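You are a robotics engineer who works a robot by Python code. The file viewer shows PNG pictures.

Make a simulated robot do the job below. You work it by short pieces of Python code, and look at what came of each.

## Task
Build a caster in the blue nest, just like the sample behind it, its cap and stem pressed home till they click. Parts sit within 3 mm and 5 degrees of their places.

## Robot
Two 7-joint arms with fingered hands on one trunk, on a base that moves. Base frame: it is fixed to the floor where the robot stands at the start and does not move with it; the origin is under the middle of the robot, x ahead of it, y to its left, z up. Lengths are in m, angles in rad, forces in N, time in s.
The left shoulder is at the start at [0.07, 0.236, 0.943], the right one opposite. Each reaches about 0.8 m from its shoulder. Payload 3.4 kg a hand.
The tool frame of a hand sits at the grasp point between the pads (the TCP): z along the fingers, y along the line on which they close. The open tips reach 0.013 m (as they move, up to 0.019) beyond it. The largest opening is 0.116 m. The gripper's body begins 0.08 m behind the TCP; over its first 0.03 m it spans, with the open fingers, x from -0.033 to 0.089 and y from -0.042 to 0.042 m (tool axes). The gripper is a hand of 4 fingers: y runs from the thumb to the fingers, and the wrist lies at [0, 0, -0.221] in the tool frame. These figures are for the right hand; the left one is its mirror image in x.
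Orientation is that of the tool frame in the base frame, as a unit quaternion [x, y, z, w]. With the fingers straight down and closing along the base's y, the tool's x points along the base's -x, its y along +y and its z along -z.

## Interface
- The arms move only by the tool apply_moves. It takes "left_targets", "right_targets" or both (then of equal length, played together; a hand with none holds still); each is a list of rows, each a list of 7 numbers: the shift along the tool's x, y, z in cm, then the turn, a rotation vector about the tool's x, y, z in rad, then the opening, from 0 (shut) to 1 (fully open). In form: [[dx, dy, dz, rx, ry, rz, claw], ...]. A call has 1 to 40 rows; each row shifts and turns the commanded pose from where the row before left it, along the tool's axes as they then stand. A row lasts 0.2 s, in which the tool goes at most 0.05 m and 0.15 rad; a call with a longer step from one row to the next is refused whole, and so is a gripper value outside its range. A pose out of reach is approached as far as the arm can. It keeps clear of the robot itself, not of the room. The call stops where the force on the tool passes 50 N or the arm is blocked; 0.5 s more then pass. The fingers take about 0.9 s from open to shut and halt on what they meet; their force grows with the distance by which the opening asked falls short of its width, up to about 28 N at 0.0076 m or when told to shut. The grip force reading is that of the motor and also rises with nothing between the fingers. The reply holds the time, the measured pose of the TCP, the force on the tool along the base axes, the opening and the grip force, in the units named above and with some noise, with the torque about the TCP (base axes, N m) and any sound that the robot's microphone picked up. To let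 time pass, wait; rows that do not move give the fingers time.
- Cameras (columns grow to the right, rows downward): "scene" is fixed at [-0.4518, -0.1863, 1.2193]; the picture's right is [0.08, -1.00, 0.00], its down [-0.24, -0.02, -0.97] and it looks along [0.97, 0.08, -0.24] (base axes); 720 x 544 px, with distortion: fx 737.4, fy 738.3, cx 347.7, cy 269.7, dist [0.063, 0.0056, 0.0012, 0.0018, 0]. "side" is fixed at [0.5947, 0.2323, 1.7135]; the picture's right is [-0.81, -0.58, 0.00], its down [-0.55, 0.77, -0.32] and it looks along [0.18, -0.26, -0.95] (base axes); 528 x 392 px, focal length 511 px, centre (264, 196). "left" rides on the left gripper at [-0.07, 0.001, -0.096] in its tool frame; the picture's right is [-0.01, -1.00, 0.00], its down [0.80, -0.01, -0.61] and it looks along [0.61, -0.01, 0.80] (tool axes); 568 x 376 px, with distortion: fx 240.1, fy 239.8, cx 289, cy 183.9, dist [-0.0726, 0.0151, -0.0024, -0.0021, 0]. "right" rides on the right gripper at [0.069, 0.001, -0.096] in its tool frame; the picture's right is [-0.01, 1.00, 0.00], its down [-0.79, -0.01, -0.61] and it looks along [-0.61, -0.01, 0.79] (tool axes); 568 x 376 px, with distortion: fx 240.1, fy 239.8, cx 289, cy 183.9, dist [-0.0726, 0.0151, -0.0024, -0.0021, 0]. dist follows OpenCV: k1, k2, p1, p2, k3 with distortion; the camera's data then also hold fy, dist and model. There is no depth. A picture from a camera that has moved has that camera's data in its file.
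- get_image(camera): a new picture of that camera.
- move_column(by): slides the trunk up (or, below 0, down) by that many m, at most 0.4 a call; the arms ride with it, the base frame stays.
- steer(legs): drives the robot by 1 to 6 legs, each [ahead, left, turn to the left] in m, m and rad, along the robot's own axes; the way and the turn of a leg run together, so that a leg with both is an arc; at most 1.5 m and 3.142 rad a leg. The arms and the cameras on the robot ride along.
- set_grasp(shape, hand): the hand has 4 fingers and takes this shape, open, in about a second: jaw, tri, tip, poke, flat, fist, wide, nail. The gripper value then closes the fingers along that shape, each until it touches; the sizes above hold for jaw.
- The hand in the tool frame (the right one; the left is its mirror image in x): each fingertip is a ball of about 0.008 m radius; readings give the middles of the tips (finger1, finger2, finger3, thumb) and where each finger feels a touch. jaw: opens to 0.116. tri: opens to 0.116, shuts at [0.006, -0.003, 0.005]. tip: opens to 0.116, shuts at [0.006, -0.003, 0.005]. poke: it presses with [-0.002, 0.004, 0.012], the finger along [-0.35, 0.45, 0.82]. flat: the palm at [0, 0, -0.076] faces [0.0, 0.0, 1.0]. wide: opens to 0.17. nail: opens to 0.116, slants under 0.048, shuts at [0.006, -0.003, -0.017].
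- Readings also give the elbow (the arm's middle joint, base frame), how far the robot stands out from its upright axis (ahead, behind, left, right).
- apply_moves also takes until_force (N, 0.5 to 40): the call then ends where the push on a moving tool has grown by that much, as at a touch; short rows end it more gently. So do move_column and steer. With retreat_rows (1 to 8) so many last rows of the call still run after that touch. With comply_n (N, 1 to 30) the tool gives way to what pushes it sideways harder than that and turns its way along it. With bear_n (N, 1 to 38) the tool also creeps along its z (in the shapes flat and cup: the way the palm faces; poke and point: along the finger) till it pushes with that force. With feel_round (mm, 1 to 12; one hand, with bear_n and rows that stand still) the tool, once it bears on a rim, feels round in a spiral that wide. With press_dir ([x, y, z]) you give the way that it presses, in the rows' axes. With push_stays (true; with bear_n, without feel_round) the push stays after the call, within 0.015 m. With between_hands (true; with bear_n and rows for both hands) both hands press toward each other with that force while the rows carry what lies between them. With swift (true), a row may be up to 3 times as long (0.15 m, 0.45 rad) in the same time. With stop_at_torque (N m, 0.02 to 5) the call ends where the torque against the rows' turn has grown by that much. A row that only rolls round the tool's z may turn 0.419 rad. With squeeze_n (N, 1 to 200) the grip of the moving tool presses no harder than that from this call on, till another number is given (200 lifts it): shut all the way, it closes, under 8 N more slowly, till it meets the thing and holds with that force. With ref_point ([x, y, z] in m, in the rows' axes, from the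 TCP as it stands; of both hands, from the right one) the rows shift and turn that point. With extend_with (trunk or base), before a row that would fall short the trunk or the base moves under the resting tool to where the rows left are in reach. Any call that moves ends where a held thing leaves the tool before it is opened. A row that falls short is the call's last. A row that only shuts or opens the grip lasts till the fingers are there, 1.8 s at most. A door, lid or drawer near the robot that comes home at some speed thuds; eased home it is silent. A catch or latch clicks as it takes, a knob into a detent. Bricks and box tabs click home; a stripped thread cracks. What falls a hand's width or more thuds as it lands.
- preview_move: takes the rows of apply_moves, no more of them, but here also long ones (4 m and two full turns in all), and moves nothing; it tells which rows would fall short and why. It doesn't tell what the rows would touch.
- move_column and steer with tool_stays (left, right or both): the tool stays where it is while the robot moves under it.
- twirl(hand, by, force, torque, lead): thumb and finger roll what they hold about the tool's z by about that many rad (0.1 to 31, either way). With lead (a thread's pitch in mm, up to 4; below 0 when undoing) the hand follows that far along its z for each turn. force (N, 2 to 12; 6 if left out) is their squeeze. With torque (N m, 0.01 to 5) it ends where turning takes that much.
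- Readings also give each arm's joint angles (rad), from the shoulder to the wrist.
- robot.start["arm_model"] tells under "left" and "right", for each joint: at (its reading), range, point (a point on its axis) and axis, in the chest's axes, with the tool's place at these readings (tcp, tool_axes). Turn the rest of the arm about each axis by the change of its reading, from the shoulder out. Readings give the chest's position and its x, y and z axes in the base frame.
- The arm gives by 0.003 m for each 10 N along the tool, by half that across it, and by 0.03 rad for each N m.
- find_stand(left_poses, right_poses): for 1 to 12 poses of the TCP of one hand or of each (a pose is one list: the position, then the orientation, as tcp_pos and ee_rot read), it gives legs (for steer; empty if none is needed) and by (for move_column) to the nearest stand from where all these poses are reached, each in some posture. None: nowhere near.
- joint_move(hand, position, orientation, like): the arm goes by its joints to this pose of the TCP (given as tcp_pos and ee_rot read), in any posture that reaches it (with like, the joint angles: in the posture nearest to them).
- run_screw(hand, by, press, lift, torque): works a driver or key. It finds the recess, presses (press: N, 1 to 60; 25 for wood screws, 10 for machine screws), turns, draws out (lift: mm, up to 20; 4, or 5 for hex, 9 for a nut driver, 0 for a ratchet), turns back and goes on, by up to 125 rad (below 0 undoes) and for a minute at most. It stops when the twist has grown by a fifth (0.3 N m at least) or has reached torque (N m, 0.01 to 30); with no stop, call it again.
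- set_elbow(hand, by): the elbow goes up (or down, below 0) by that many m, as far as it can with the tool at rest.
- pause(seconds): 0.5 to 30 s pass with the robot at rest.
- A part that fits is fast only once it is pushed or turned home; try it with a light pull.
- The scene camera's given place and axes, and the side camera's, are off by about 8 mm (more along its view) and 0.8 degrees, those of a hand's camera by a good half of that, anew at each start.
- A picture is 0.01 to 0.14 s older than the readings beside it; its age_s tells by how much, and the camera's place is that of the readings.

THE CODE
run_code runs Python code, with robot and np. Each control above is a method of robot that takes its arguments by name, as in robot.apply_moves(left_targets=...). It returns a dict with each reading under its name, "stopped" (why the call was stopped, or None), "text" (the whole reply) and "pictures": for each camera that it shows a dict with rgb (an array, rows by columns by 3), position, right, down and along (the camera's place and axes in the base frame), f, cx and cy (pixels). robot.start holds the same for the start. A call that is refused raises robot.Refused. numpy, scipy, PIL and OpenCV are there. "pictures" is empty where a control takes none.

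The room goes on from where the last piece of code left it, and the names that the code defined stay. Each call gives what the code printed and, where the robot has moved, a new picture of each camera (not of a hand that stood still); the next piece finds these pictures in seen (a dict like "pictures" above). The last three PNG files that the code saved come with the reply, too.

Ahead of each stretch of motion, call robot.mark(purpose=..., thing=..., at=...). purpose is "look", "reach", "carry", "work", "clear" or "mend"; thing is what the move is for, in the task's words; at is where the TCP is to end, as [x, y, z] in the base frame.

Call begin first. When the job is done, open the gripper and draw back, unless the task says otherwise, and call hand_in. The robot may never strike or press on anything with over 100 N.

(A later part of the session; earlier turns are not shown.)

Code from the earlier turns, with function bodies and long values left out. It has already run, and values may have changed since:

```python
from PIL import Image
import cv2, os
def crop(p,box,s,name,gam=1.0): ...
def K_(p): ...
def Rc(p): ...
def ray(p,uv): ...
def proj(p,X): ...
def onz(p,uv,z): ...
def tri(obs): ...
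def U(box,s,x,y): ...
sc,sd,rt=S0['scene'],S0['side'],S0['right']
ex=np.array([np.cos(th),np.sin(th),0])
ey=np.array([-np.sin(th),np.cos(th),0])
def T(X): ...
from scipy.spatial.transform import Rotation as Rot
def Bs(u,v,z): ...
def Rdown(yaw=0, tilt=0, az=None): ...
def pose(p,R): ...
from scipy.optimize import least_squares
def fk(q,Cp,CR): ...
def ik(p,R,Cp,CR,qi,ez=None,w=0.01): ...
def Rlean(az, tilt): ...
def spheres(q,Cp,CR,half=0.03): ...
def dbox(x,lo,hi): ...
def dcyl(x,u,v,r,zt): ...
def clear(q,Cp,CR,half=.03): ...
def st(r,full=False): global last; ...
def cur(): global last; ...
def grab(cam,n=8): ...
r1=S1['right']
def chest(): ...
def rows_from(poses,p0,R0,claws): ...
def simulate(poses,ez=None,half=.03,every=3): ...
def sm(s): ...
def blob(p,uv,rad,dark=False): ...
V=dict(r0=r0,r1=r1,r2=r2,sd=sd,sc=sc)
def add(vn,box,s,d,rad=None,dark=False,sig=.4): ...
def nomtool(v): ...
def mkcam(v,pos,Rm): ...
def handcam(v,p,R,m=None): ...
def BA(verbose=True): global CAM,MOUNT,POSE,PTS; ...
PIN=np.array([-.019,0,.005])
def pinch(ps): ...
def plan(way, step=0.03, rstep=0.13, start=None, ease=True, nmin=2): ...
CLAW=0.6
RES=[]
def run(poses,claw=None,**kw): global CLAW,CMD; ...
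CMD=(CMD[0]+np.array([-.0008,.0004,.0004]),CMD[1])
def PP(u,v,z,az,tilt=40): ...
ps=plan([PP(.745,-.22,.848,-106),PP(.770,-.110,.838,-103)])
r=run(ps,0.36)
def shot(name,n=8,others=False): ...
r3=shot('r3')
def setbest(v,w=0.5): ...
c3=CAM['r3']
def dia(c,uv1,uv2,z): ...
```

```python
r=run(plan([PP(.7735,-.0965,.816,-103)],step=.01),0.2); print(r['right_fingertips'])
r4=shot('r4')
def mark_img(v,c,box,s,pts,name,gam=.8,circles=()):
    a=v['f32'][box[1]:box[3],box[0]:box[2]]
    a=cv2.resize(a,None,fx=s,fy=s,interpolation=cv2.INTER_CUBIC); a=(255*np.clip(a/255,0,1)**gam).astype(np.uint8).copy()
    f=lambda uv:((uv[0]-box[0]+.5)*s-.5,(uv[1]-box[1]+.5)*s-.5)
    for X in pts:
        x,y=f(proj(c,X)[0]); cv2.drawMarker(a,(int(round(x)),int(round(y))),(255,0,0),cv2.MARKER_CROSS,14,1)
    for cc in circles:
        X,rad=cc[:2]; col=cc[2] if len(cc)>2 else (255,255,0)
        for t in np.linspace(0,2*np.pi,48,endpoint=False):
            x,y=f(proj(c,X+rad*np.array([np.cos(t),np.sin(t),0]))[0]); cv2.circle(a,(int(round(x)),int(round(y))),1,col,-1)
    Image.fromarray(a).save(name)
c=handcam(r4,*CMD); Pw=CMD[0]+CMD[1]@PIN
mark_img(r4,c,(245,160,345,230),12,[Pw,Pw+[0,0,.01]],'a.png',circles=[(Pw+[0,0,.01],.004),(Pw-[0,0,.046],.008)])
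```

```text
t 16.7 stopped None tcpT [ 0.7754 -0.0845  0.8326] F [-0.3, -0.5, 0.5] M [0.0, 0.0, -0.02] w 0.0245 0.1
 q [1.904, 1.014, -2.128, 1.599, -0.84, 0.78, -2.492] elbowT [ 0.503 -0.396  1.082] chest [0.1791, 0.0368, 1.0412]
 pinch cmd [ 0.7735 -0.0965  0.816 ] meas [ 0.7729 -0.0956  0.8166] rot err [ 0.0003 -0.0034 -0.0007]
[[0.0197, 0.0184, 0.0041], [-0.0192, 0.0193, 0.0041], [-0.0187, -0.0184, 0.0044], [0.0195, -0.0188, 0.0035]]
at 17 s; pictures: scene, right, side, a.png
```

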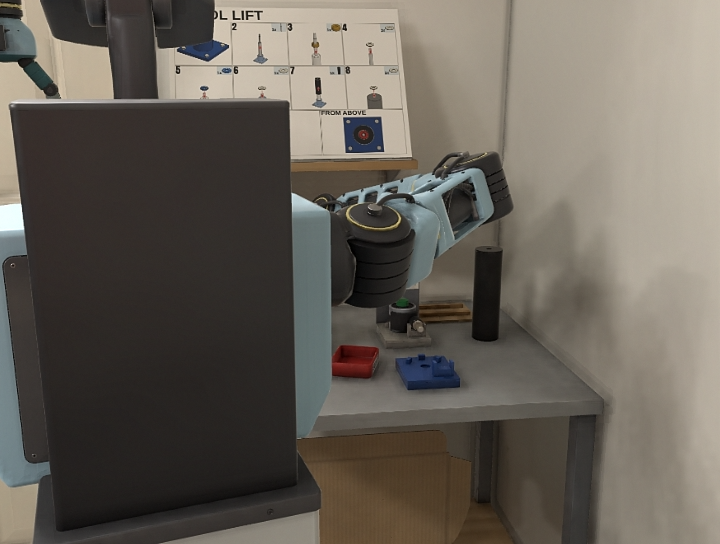

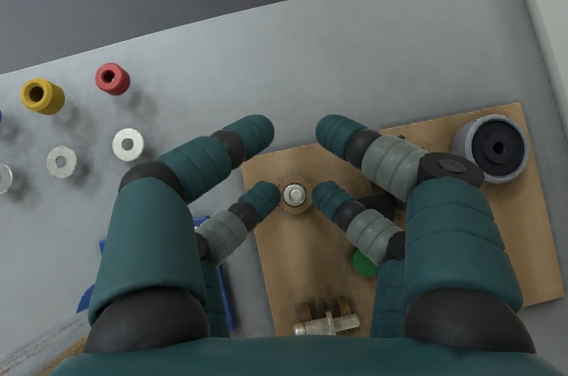

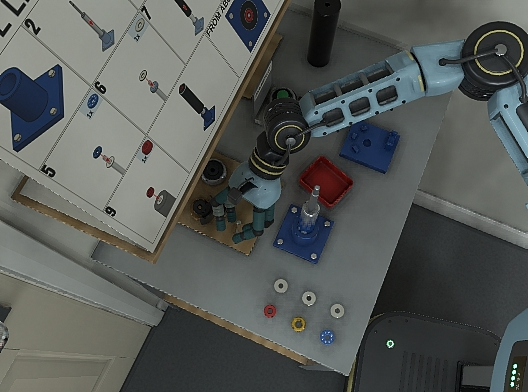

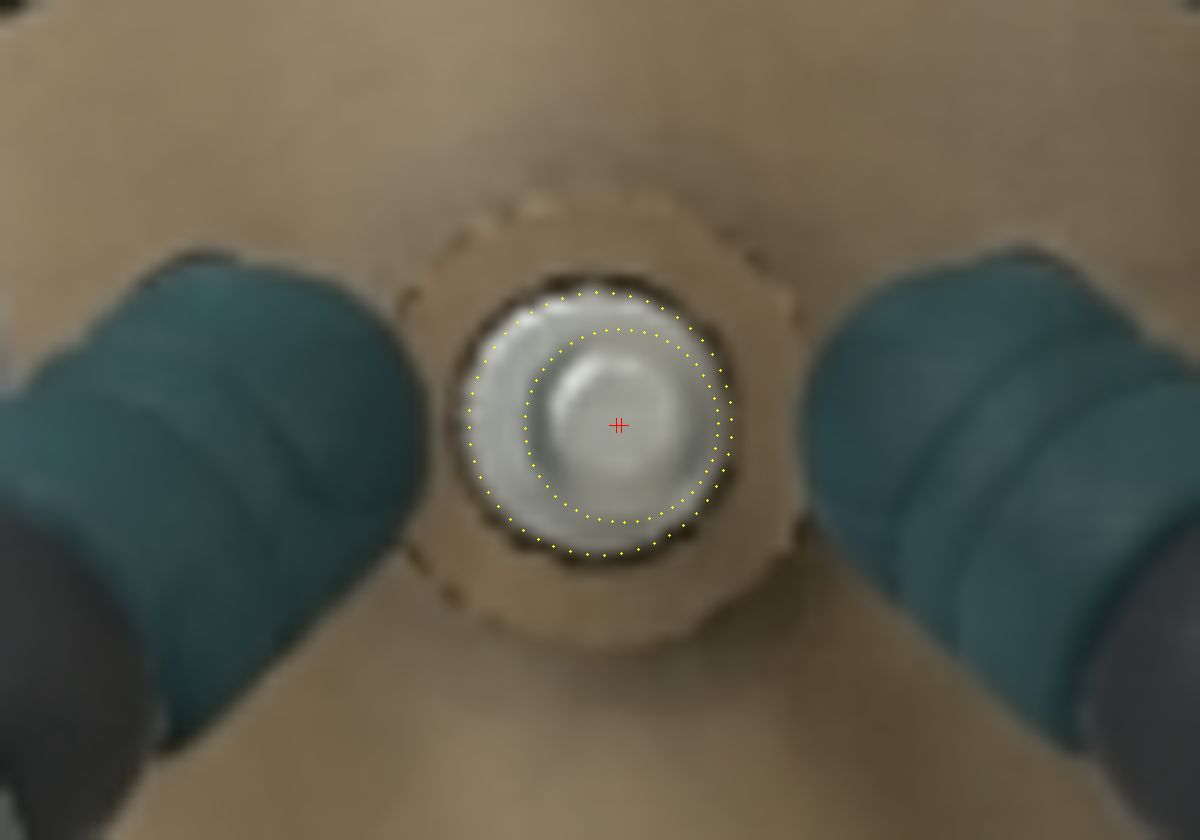

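```python
r=run([CMD],0.0,squeeze_n=7); print(r['text'])
r5=shot('r5'); c=handcam(r5,*CMD)
mark_img(r5,c,(245,160,345,230),12,[Pw,Pw+[0,0,.01]],'a.png',circles=[(Pw+[0,0,.01],.004),(Pw-[0,0,.046],.008)])
```

```text
t 18.2 stopped None tcpT [ 0.7756 -0.0841  0.8325] F [-0.1, -1.1, -0.4] M [0.02, 0.0, 0.0] w 0.0 7.0
 q [1.902, 1.012, -2.128, 1.599, -0.841, 0.778, -2.492] elbowT [ 0.503 -0.396  1.082] chest [0.1791, 0.0368, 1.0412]
 pinch cmd [ 0.7735 -0.0965  0.816 ] meas [ 0.7731 -0.0952  0.8165] rot err [ 0.0003 -0.0034 -0.0007]
  right_touch [None, [-0.018, 0.0037, 0.0051], [-0.0193, -0.004, 0.0042], None]
t: 18.2
left_tcp_pos: [0.5527, 0.3541, 1.1722]
left_ee_rot: [-0.207, 0.978, 0.002, 0.0]
left_ft_force: [0.1, 0.1, -0.5]
left_mean force: [0.01, 0.11, 0.05]
left_moment: [0.0, -0.02, -0.01]
left_grip_width: 0.1159
left_grip_force: 0.0
left_shape: jaw
left_fingertips: [[-0.0192, 0.0663, 0.0047], [0.0188, 0.0663, 0.0056], [0.0187, -0.0661, 0.0051], [-0.0188, -0.0659, 0.0049]]
left_joint angles: [2.466, 0.279, -1.93, 0.934, -0.826, 2.016, -0.904]
left_elbow: [0.2853, 0.3973, 1.2477]
right_tcp_pos: [0.7766, 0.0746, 0.8325]
right_ee_rot: [0.672, 0.657, 0.246, -0.238]
right_ft_force: [-0.1, -1.1, -0.4]
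right_mean force: [0.06, 0.01, 0.06]
right_moment: [0.02, 0.0, 0.0]
right_grip_width: 0.0
right_grip_force: 7.0
right_shape: tip
right_fingertips: [[0.0191, 0.0066, 0.0041], [-0.019, 0.0105, 0.0055], [-0.02, -0.0093, 0.0051], [0.0192, -0.0056, 0.0042]]
right_touch: [-, [-0.018, 0.0037, 0.0051], [-0.0193, -0.004, 0.0042], -]
right_joint angles: [1.902, 1.012, -2.128, 1.599, -0.841, 0.778, -2.492]
right_elbow: [0.573, -0.2864, 1.0816]
right joints allow a turn about the tool's z of: [5.76, -0.524]
trunk travel left (down, up): [-0.549, 0.391]
robot x, y, heading: [0.1736, 0.0376, 0.414]
stands out: [0.609, 0.263, 0.36, 0.528]
chest position: [0.1791, 0.0368, 1.0412]
chest axes: [[0.9149, 0.4038, -0.003], [-0.4038, 0.9149, 0.0008], [0.003, 0.0004, 1.0]]
at 18 s; pictures: scene, right, side, a.png
```

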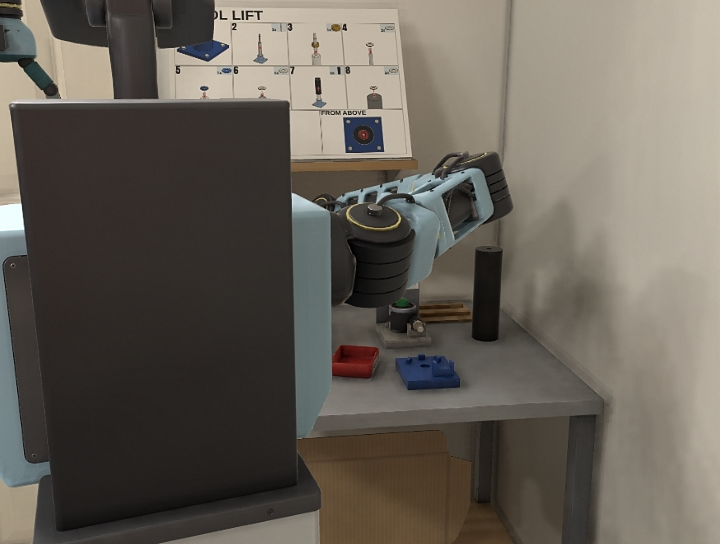

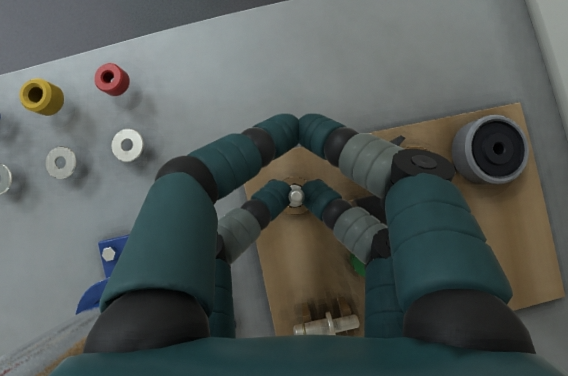

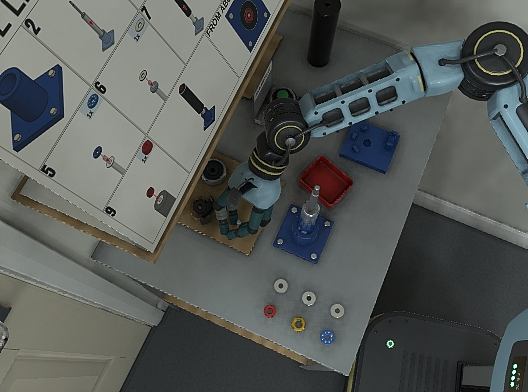

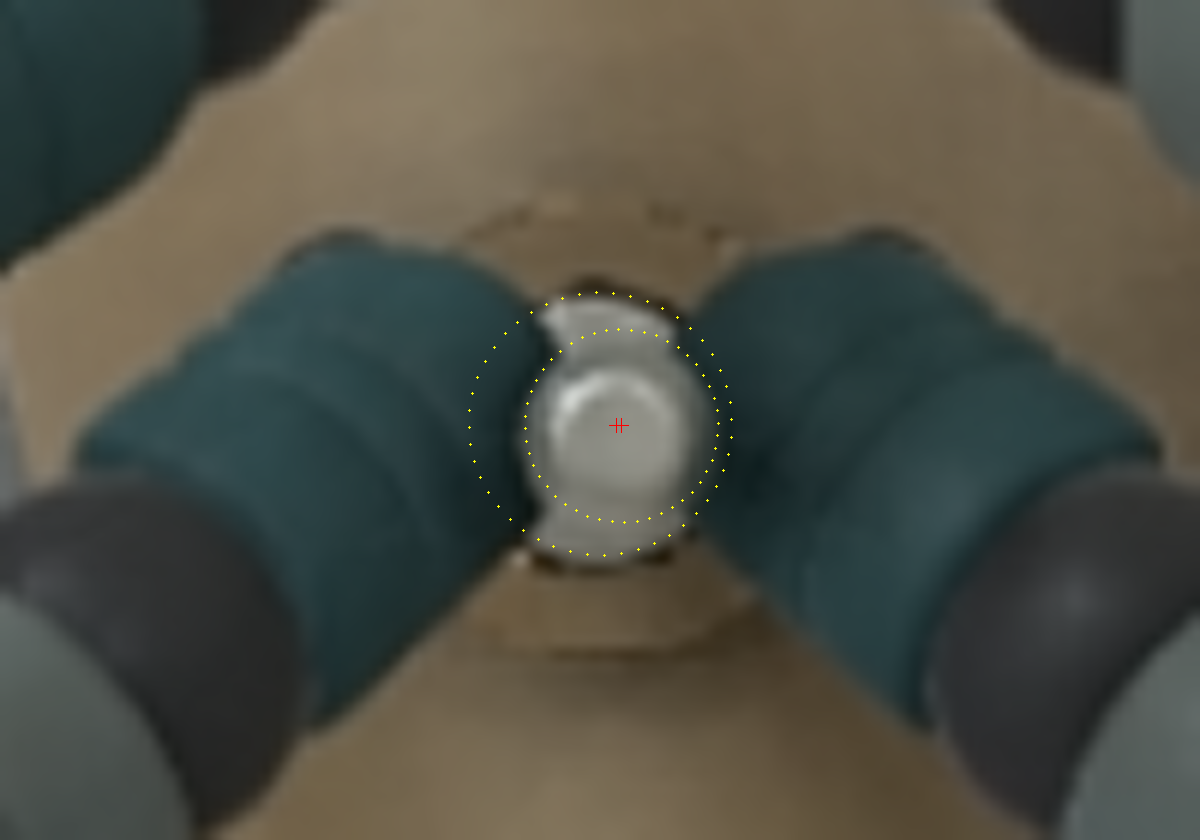

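```python
robot.mark(purpose='carry',thing='axle',at=[float(x) for x in PP(.618,-.363,.82,-112)[0]])
ps=plan([PP(.7735,-.0965,.828,-103)],step=.008,ease=False)
ps+=plan([PP(.768,-.14,.856,-105),PP(.735,-.23,.865,-108),PP(.66,-.32,.858,-111),PP(.625,-.344,.840,-112)],start=ps[-1],step=.028)
simulate(ps,half=.03,every=3)
r=run(ps)
r6=shot('r6'); setbest(r6)
crop(r6,(194,110,404,320),6,'a.png',0.7)
```

```text
0 [ 0.776 -0.085  0.838] [ 1.91  1.01 -2.12  1.58 -0.83  0.79 -2.49] 0.0 el [ 0.5  -0.4   1.08] {'rod': 0.051, 'pole': 0.041, 'shelf': 0.042}
3 [ 0.774 -0.112  0.865] [ 1.98  1.09 -2.13  1.61 -0.85  0.87 -2.47] 0.0 el [ 0.49 -0.41  1.09] {'rod': 0.047, 'pole': 0.037, 'shelf': 0.028}
6 [ 0.757 -0.176  0.879] [ 2.07  1.29 -2.14  1.68 -0.91  0.99 -2.49] 0.0 el [ 0.44 -0.45  1.07] {'rod': 0.052, 'pole': 0.042, 'shelf': 0.04}
9 [ 0.72  -0.248  0.88 ] [ 2.14  1.57 -2.11  1.77 -1.02  1.14 -2.52] 0.0 el [ 0.38 -0.48  1.04] {'wall': 0.067}
12 [ 0.669 -0.305  0.875] [ 2.15  1.85 -2.02  1.87 -1.11  1.31 -2.55] 0.0 el [ 0.32 -0.49  1.  ] {'wall': 0.057, 'nest': 0.045}
15 [ 0.629 -0.333  0.856] [ 2.12  2.04 -1.97  1.95 -1.16  1.37 -2.61] 0.0 el [ 0.28 -0.48  0.98] {'wall': 0.062, 'nest': 0.026}
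t 22.0 stopped None tcpT [ 0.6285 -0.3321  0.8567] F [-0.2, 0.5, -1.1] M [0.02, 0.0, -0.02] w 0.0 7.4
 q [2.129, 2.053, -1.976, 1.962, -1.166, 1.379, -2.608] elbowT [ 0.27  -0.483  0.975] chest [0.1793, 0.0368, 1.0401]
 pinch cmd [ 0.625 -0.344  0.84 ] meas [ 0.6243 -0.3425  0.8406] rot err [ 0.0041 -0.0053 -0.0009]
  right_touch [None, [-0.0199, 0.0041, 0.0046], [-0.0188, -0.0038, 0.0047], None]
at 22 s; pictures: scene, right, side, a.png
```

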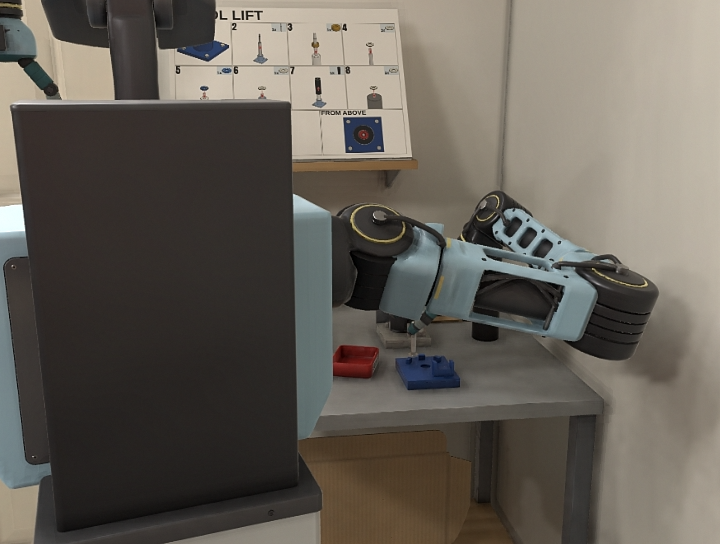

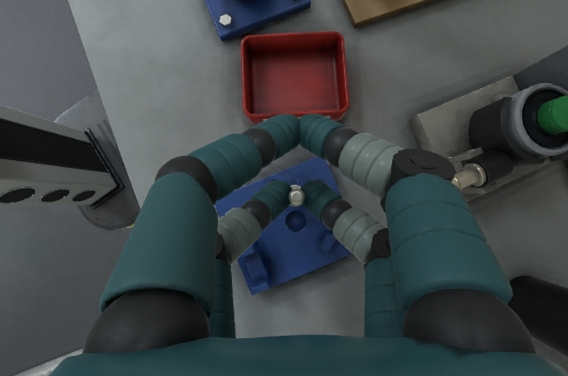

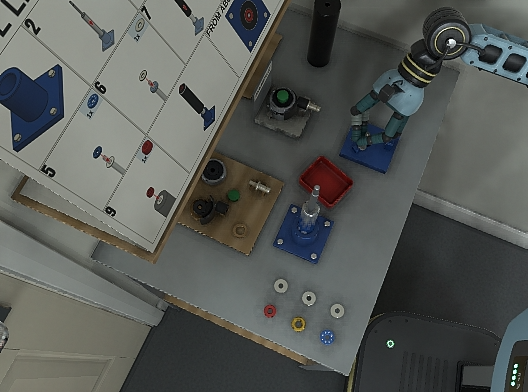

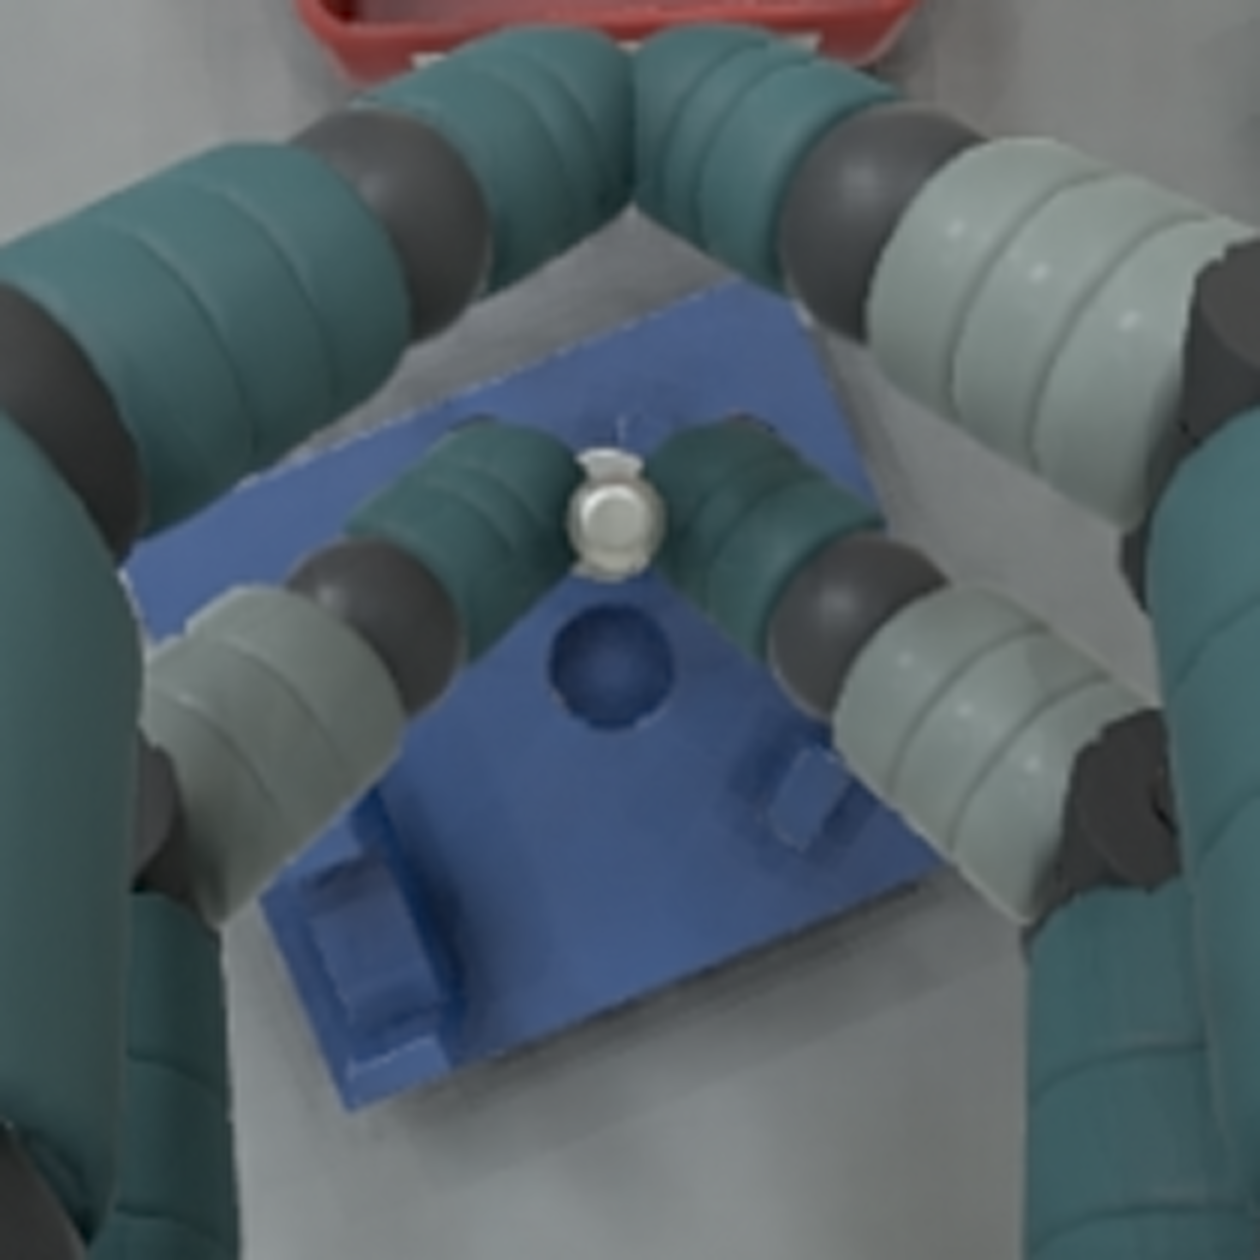

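```python
def edgefit(v,c,X,rad,sign=0,win=1.8,angs=None,chan=None,fixr=False,verbose=True):
    # fit a horizontal circle at height X[2] to image edges
    from scipy.ndimage import map_coordinates,gaussian_filter1d
    g=v['f32'].mean(2) if chan is None else chan
    X=np.array(X,float)
    angs=np.linspace(0,2*np.pi,72,endpoint=False) if angs is None else angs
    for it in range(3):
        E=[]
        for t in angs:
            d=np.cos(t)*ex+np.sin(t)*ey
            uv=proj(c,X+rad*d)[0]; n=proj(c,X+(rad+.001)*d)[0]-uv; n/=np.linalg.norm(n)
            ss=np.linspace(-win-1,win+1,81); pr=map_coordinates(g,[uv[1]+n[1]*ss,uv[0]+n[0]*ss],order=3)
            gr=gaussian_filter1d(pr,3,order=1); gr=np.abs(gr) if sign==0 else gr*sign; gr[np.abs(ss)>win]=-1e9
            E.append(onz(c,uv+n*ss[np.argmax(gr)],X[2])[:2])
        E=np.array(E)
        s=least_squares(lambda x:np.r_[(np.linalg.norm(E-x[:2],axis=1)-x[2])/.0002,(x[2]-rad)/(1e-6 if fixr else 1)],[X[0],X[1],rad],loss='soft_l1',x_scale=.001)
        X[:2]=s.x[:2]; rad=s.x[2]
    if verbose: print('circle',T(X),'r',round(rad,5),'rms mm',round(np.std(s.fun[:-1])*.2,2))
    return X,rad
c=handcam(r6,*CMD); Pw=CMD[0]+CMD[1]@PIN
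H,hr=edgefit(r6,c,onz(c,U((194,110),6,611,666),.775),.0085,1)
a1=np.radians(np.r_[np.linspace(68-25,68+25,12),np.linspace(248-22,248+22,12)])
HD,_=edgefit(r6,c,onz(c,U((194,110),6,608,515),Pw[2]-.047),.008,-1,angs=a1)
a2=np.radians(np.r_[np.linspace(158-45,158+45,12),np.linspace(338-45,338+45,12)])
TP,_=edgefit(r6,c,onz(c,U((194,110),6,617,517),Pw[2]+.008),.004,-1,angs=a2)
mark_img(r6,c,(265,175,330,240),14,[H,HD,TP],'a.png',circles=[(H,hr),(HD,.008),(TP,.004,(255,0,255))])
crop(r6,(400,60,568,215),7,'b.png',.6)
print('pinch',T(Pw))
```

```text
circle [ 0.618  -0.3637  0.775 ] r 0.00844 rms mm 0.18
circle [ 0.6245 -0.3439  0.793 ] r 0.0078 rms mm 0.51
circle [ 0.6244 -0.3456  0.848 ] r 0.00355 rms mm 0.36
pinch [ 0.625 -0.344  0.84 ]
at 22 s; pictures: a.png, b.png
```

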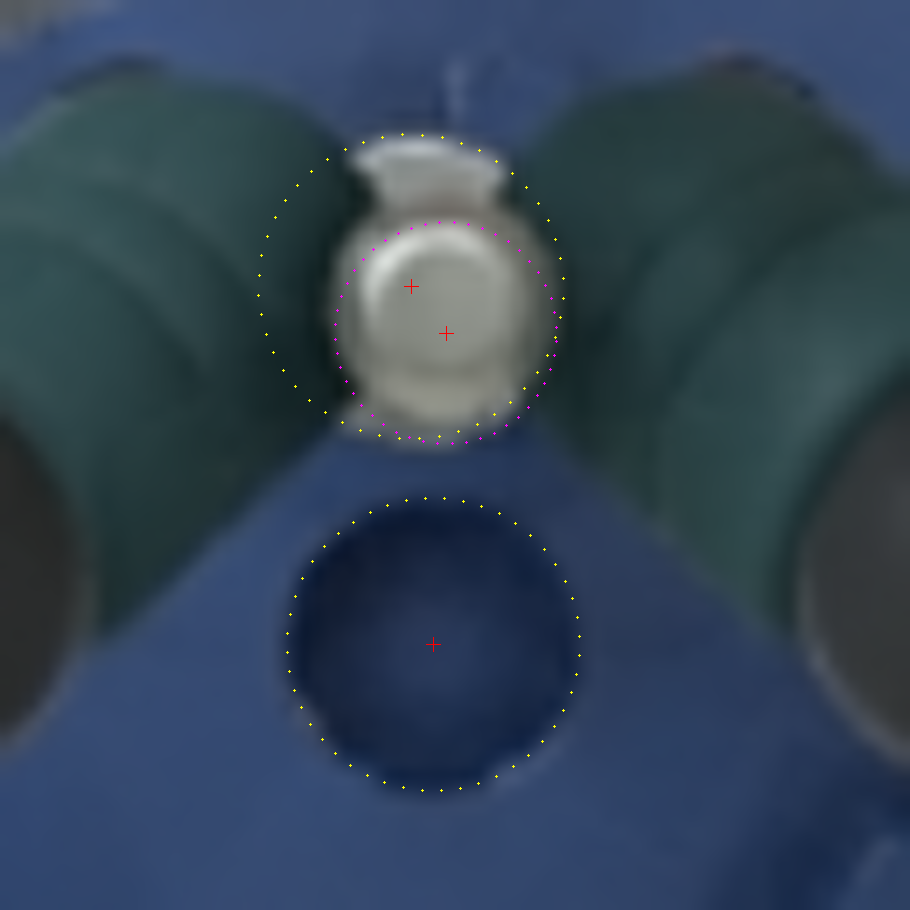

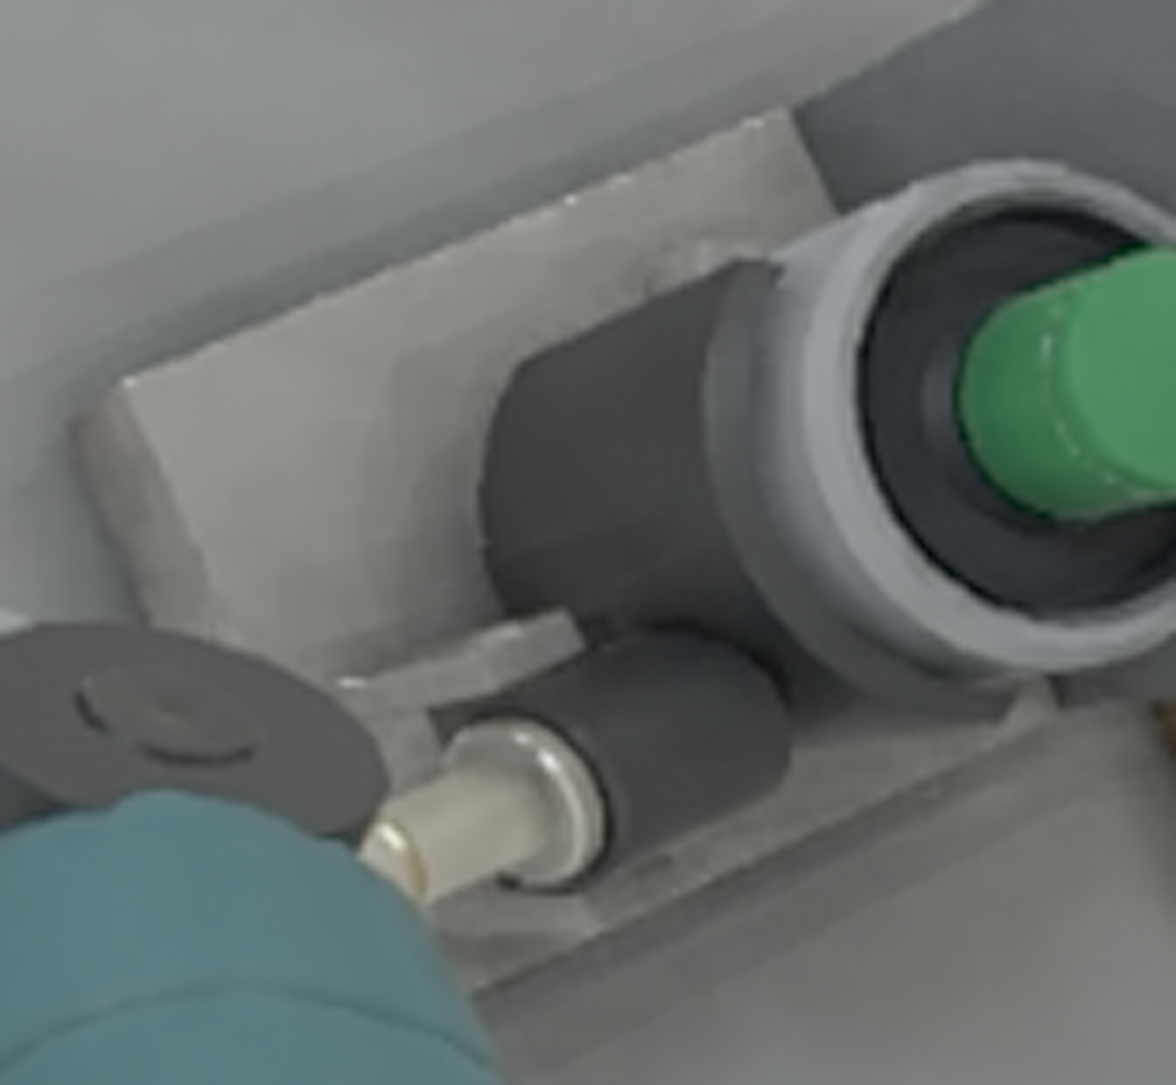

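```python
r=run(plan([PP(.6195,-.3605,.833,-112),PP(.6186,-.3634,.828,-112)],step=.01))
r7=shot('r7'); setbest(r7)
c=handcam(r7,*CMD); Pw=CMD[0]+CMD[1]@PIN
mark_img(r7,c,(225,160,365,310),8,[H],'a.png',circles=[(H,hr)])
# compare with the former view on the nest's fixed features
def topview(v,c,z,u0,u1,v0,v1,s=10000):
    us=np.arange(u1,u0,-1/s); vs=np.arange(v1,v0,-1/s); UU,VV=np.meshgrid(us,vs,indexing='ij')
    X=UU[...,None]*ex+VV[...,None]*ey+np.array([0,0,z]); uv=proj(c,X.reshape(-1,3)).reshape(UU.shape+(2,)).astype(np.float32)
    return cv2.remap(v['f32'],uv[...,0],uv[...,1],cv2.INTER_CUBIC)
def gsave(a,name,gam=.7): Image.fromarray((255*np.clip(a/255,0,1)**gam).astype(np.uint8)).save(name)
A=topview(r6,handcam(r6,*r6['cmd']),.775,.555,.665,-.415,-.315,6000); B_=topview(r7,c,.775,.555,.665,-.415,-.315,6000)
gsave(np.hstack([A,B_]),'b.png')
```

```text
t 23.2 stopped None tcpT [ 0.6222 -0.3524  0.8449] F [0.5, -0.1, 0.1] M [0.0, -0.04, -0.04] w 0.0 6.7
 q [2.14, 2.087, -1.995, 1.915, -1.173, 1.407, -2.679] elbowT [ 0.266 -0.479  0.97 ] chest [0.1793, 0.0367, 1.0406]
 pinch cmd [ 0.6186 -0.3634  0.828 ] meas [ 0.6181 -0.3629  0.8288] rot err [ 0.0048 -0.0032  0.0013]
  right_touch [None, [-0.0183, 0.0039, 0.0049], [-0.0191, -0.0041, 0.0053], None]
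at 23 s; pictures: scene, right, side, a.png, b.png
```

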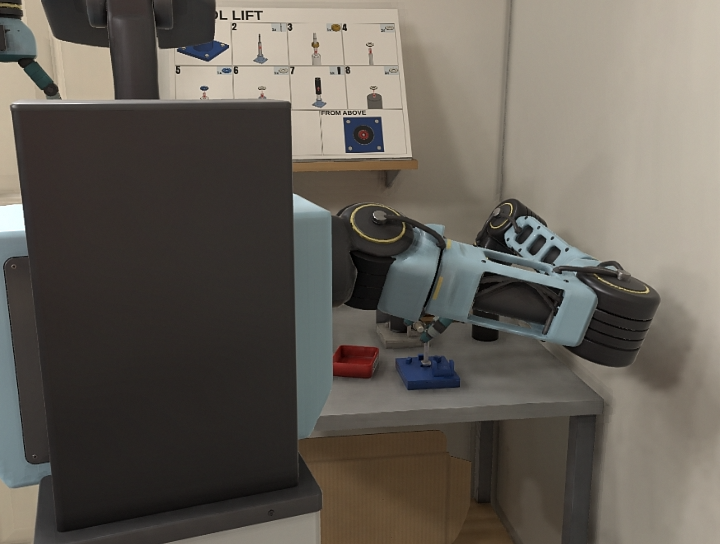

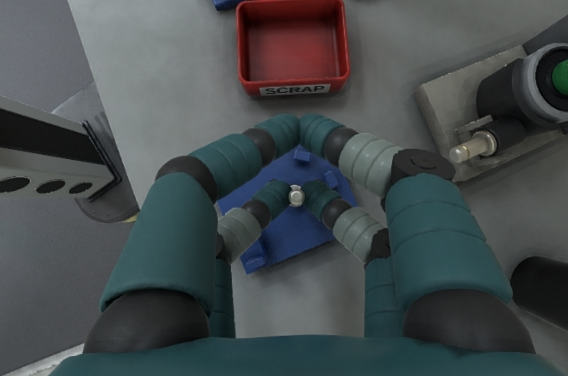

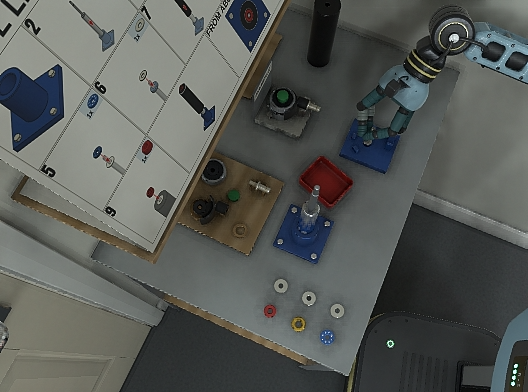

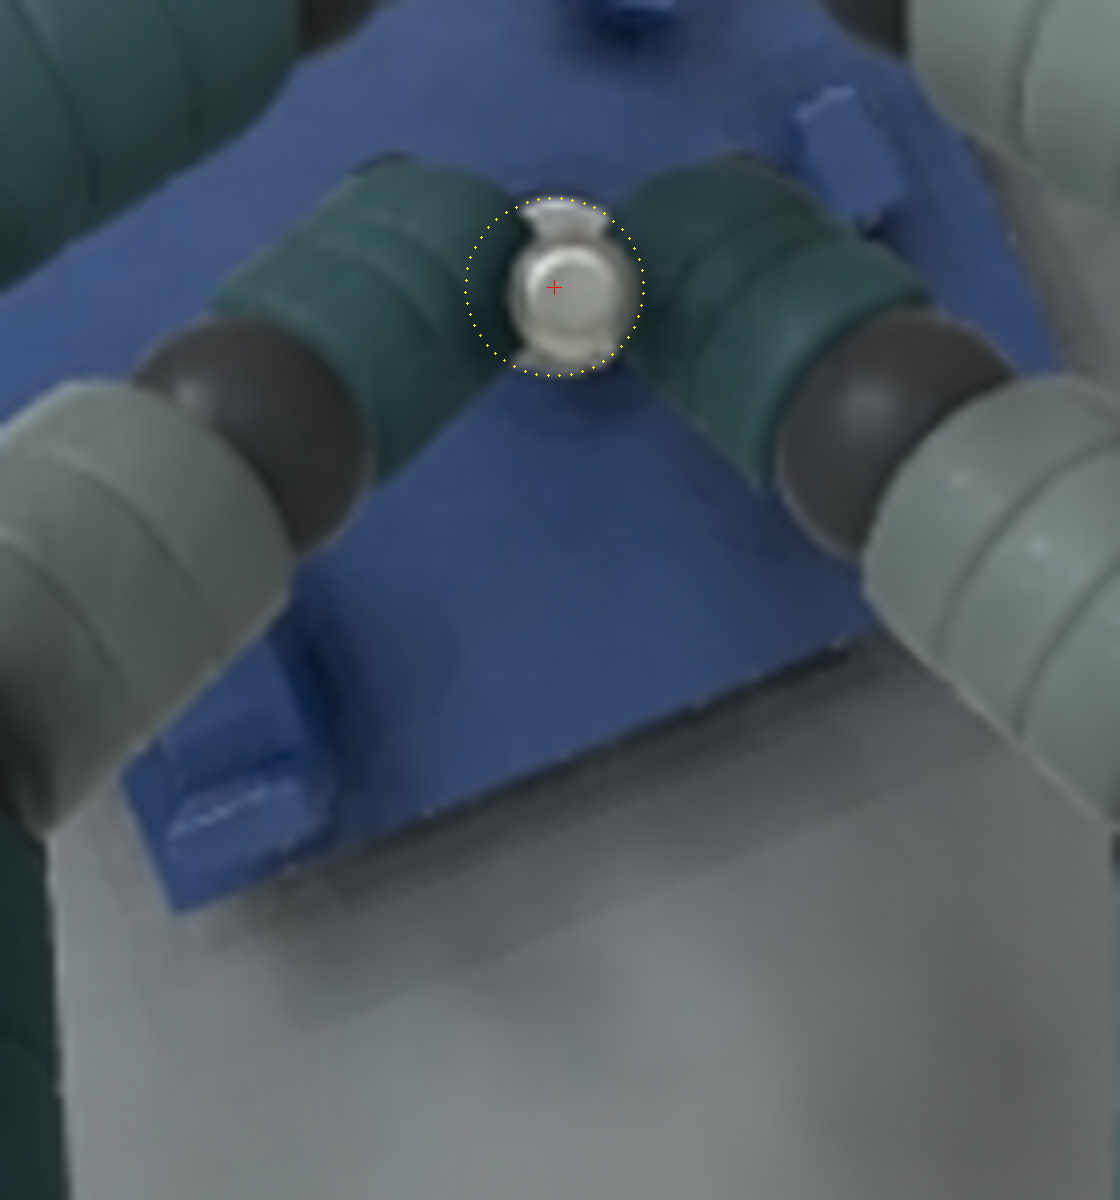

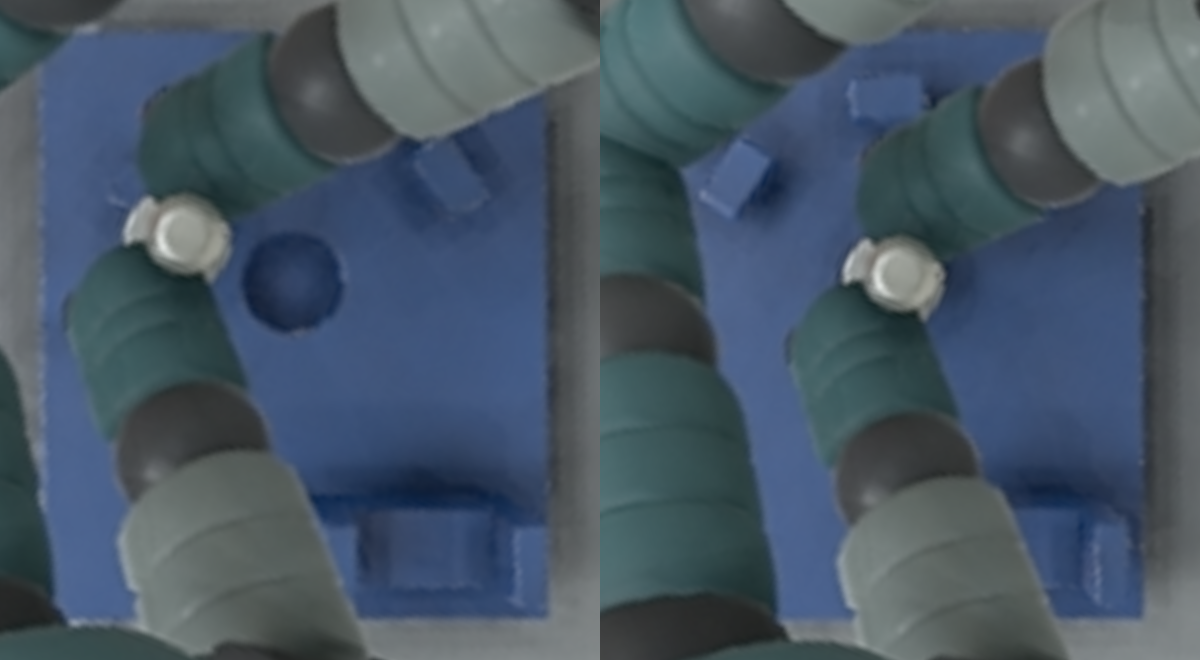

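```python
ps=[PP(.6186,-.3626,z,-112) for z in (.827,.8255,.824,.8225,.821,.8195,.818,.8165)]
r=run(ps,until_force=2.0)
r8=shot('r8'); setbest(r8)
c=handcam(r8,*CMD)
gsave(topview(r8,c,.775,.555,.665,-.415,-.315,8000),'a.png')
s_=grab('scene',6); crop(s_,(385,310,475,400),10,'b.png',.7)
```

```text
t 25.4 stopped stopped in row 8 (right hand): the force on the tool changed by as much as was asked; the commanded pose now lies on the row's line, as far along as the tool got tcpT [ 0.6228 -0.3508  0.8358] F [-0.4, 0.8, 1.2] M [0.01, -0.03, -0.03] w 0.0 6.9
 q [2.129, 2.087, -2.012, 1.915, -1.178, 1.386, -2.693] elbowT [ 0.263 -0.478  0.975] chest [0.1791, 0.0368, 1.0406]
t: 25.4
left_tcp_pos: [0.5527, 0.3538, 1.172]
left_ee_rot: [-0.207, 0.978, 0.002, 0.0]
left_ft_force: [-0.1, -0.7, -0.3]
left_moment: [-0.02, 0.01, 0.01]
left_grip_width: 0.1159
left_grip_force: 0.1
left_shape: jaw
left_fingertips: [[-0.0192, 0.0663, 0.0047], [0.0188, 0.0663, 0.0056], [0.0187, -0.0661, 0.0051], [-0.0188, -0.0659, 0.0049]]
left_joint angles: [2.463, 0.276, -1.932, 0.925, -0.827, 2.018, -0.909]
left_elbow: [0.2868, 0.3986, 1.2437]
right_tcp_pos: [0.6809, -0.2175, 0.8358]
right_ee_rot: [0.722, 0.601, 0.265, -0.219]
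right_ft_force: [-0.4, 0.8, 1.2]
right_moment: [0.01, -0.03, -0.03]
right_grip_width: 0.0
right_grip_force: 6.9
right_shape: tip
right_fingertips: [[0.0191, 0.0066, 0.0041], [-0.019, 0.0096, 0.0051], [-0.0189, -0.0091, 0.0057], [0.0192, -0.0056, 0.0042]]
right_touch: [-, [-0.0185, 0.0039, 0.0049], [-0.0186, -0.0037, 0.0049], -]
right_joint angles: [2.129, 2.087, -2.012, 1.915, -1.178, 1.386, -2.693]
right_elbow: [0.3546, -0.4144, 0.9748]
right joints allow a turn about the tool's z of: [5.934, -0.349]
trunk travel left (down, up): [-0.548, 0.392]
robot x, y, heading: [0.1736, 0.0376, 0.414]
stands out: [0.568, 0.263, 0.358, 0.611]
chest position: [0.1791, 0.0368, 1.0406]
chest axes: [[0.9149, 0.4038, -0.0017], [-0.4038, 0.9149, 0.0012], [0.0021, -0.0004, 1.0]]
stopped in row 8 (right hand): the force on the tool changed by as much as was asked; the commanded pose now lies on the row's line, as far along as the tool got
 pinch cmd [ 0.6186 -0.3613  0.8197] meas [ 0.6186 -0.3613  0.8197] rot err [0. 0. 0.]
  right_touch [None, [-0.0185, 0.0039, 0.0049], [-0.0186, -0.0037, 0.0049], None]
at 25 s; pictures: scene, right, side, a.png, b.png
```

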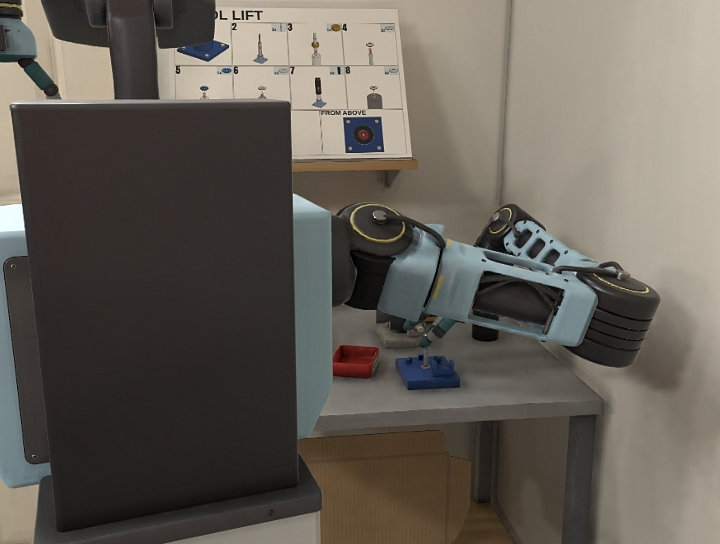

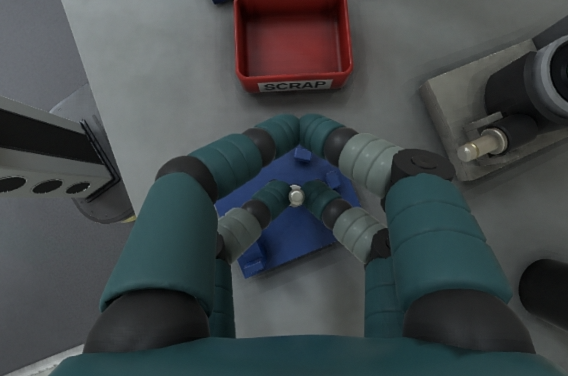

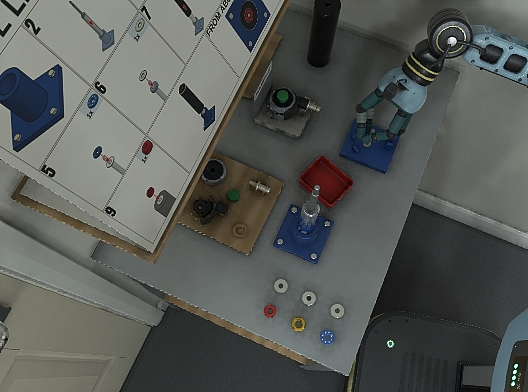

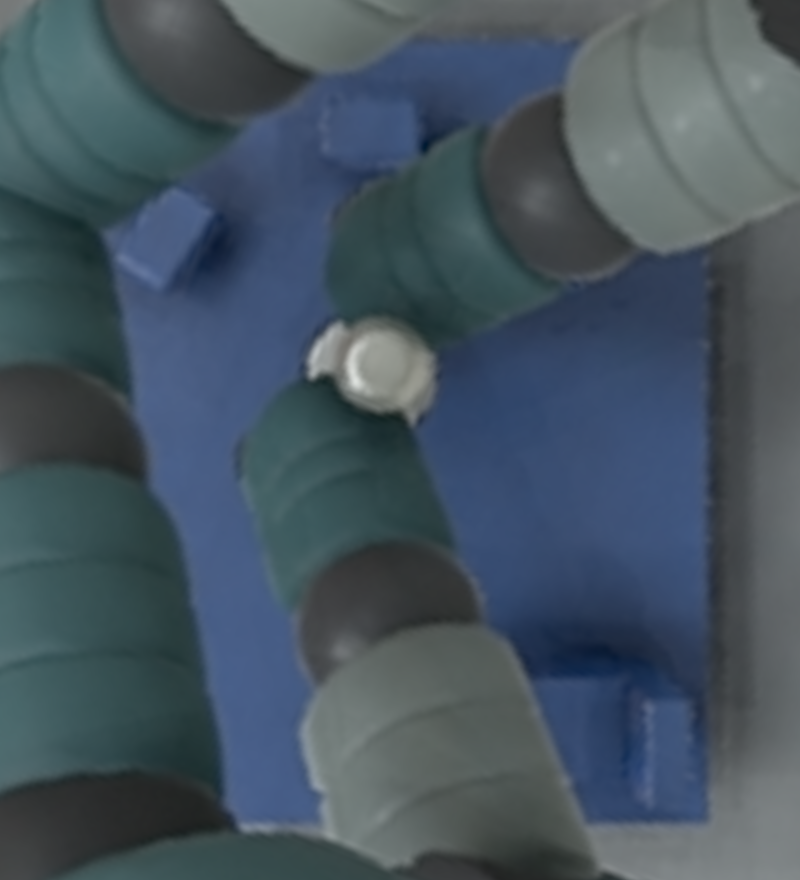

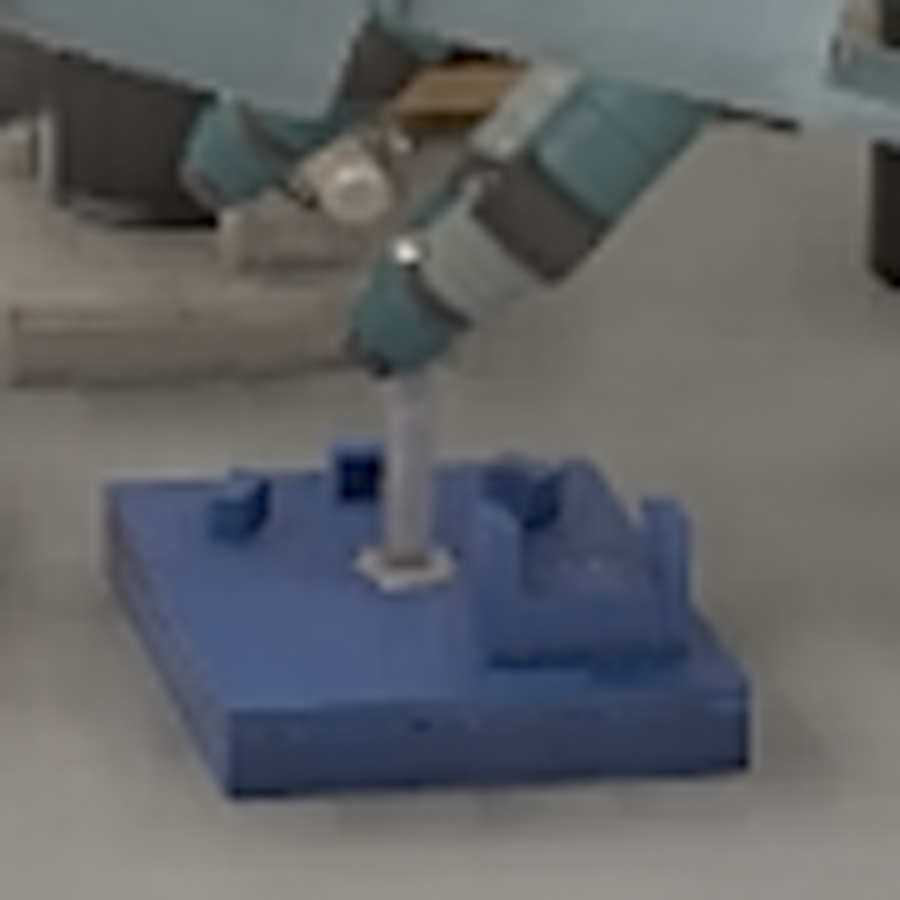

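```python
CMD=PP(.6186,-.3626,.8190,-112)
def run(poses,claw=None,**kw):
    global CMD,CLAW
    n=len(poses)
    if claw is None: claw=CLAW
    cl=np.linspace(CLAW,claw,n+1)[1:] if np.isscalar(claw) else claw
    r=robot.apply_moves(right_targets=rows_from(poses,*CMD,cl),**kw); st(r)
    CLAW=float(cl[-1])
    if r['stopped']:
        if 'as much as was asked' not in r['stopped']: print(r['text'])
        m=cur()[0]-BIAS; W=[CMD]+poses; best=None
        for a,b in zip(W[:-1],W[1:]):
            d=b[0]-a[0]; s=np.clip((m-a[0])@d/(d@d+1e-12),0,1); x=a[0]+s*d
            if best is None or np.linalg.norm(x-m)<best[0]: best=(np.linalg.norm(x-m),x,b[1])
        CMD=(best[1],best[2])
    else: CMD=poses[-1]
    RES.append(T(cur()[0]-CMD[0]))
    print(' pinch cmd',pinch(CMD),'meas',pinch(cur()),'rot err',Rot.from_matrix(cur()[1]@CMD[1].T).as_rotvec())
    for k in r:
        if k.startswith('right') and ('touch' in k or 'mean' in k) or 'sound' in k or 'hear' in k: print(' ',k,r[k])
    return r
BIAS=Bs(-.0005,.001,.0006)
cs,cr1,csc=CAM['sd'],CAM['r1'],CAM['sc']
Bsd=(175,145); Br1=(205,120); Bsc=(230,260)
for n,ob in dict(hoodL_top=[(cs,U(Bsd,10,245,755)),(cr1,U(Br1,10,752,728))],hoodR_top=[(cs,U(Bsd,10,352,505)),(cr1,U(Br1,10,527,700))],
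   hub=[(cs,U(Bsd,10,250,620)),(cr1,U(Br1,10,630,728))],sock=[(cr1,U(Br1,10,590,528)),(csc,U(Bsc,10,422,668))],
   cap=[(cs,U(Bsd,10,588,503)),(CAM['r0'],U((335,230),14,548,572)),(CAM['r3'],U((134,0),4,898,945))],
   hoodL2=[(cs,U(Bsd,10,245,755)),(csc,U(Bsc,10,188,540))],
   w2=[(cr1,U(Br1,10,614,907)),(CAM['r3'],U((420,85),6,333,307)),(csc,U(Bsc,10,296,510))],
   samplecap=[(csc,U((360,270),10,422,298)),(cs,U((240,65),7,300,208))],
   signL=[(csc,U((360,270),10,165,62)),(CAM['r0'],U((230,195),9,743,1140))],signR=[(csc,U((360,270),10,597,43)),(CAM['r0'],U((230,195),9,438,1165))],
   ).items():
    X,e=tri(ob); print(n,T(X),e)
gsave(np.hstack([topview(r1,cr1,.785,.73,.97,-.23,-.05,3500),topview(sd,cs,.785,.73,.97,-.23,-.05,3500)]),'a.png',.6)
```

```text
hoodL_top [ 0.8449 -0.077   0.8031] [array([-0. , -0.4]), array([ 0.3, -0.1])]
hoodR_top [ 0.8476 -0.1274  0.8034] [array([0. , 0.3]), array([-0.3,  0.1])]
hub [ 0.8579 -0.1028  0.7939] [array([ 0. , -0.3]), array([ 0.3, -0.1])]
sock [ 0.8091 -0.1196  0.7897] [array([0., 0.]), array([-0., -0.])]
cap [ 0.8125 -0.1538  0.7779] [array([0.2, 0. ]), array([ 0.1, -0. ]), array([ 0.6, -0.1])]
hoodL2 [ 0.8443 -0.0768  0.8047] [array([ 0.1, -0.4]), array([-0.4,  0.1])]
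w2 [ 0.9216 -0.0982  0.7862] [array([0. , 0.1]), array([-0.2, -0.1]), array([0.1, 0. ])]
samplecap [ 0.8028 -0.361   0.8346] [array([ 0.4, -0.2]), array([-0.2,  0.4])]
signL [ 0.8513 -0.3204  0.868 ] [array([0.3, 0.1]), array([0.2, 0.1])]
signR [ 0.8345 -0.3996  0.8737] [array([ 0., -0.]), array([0., 0.])]
at 25 s; pictures: a.png
```

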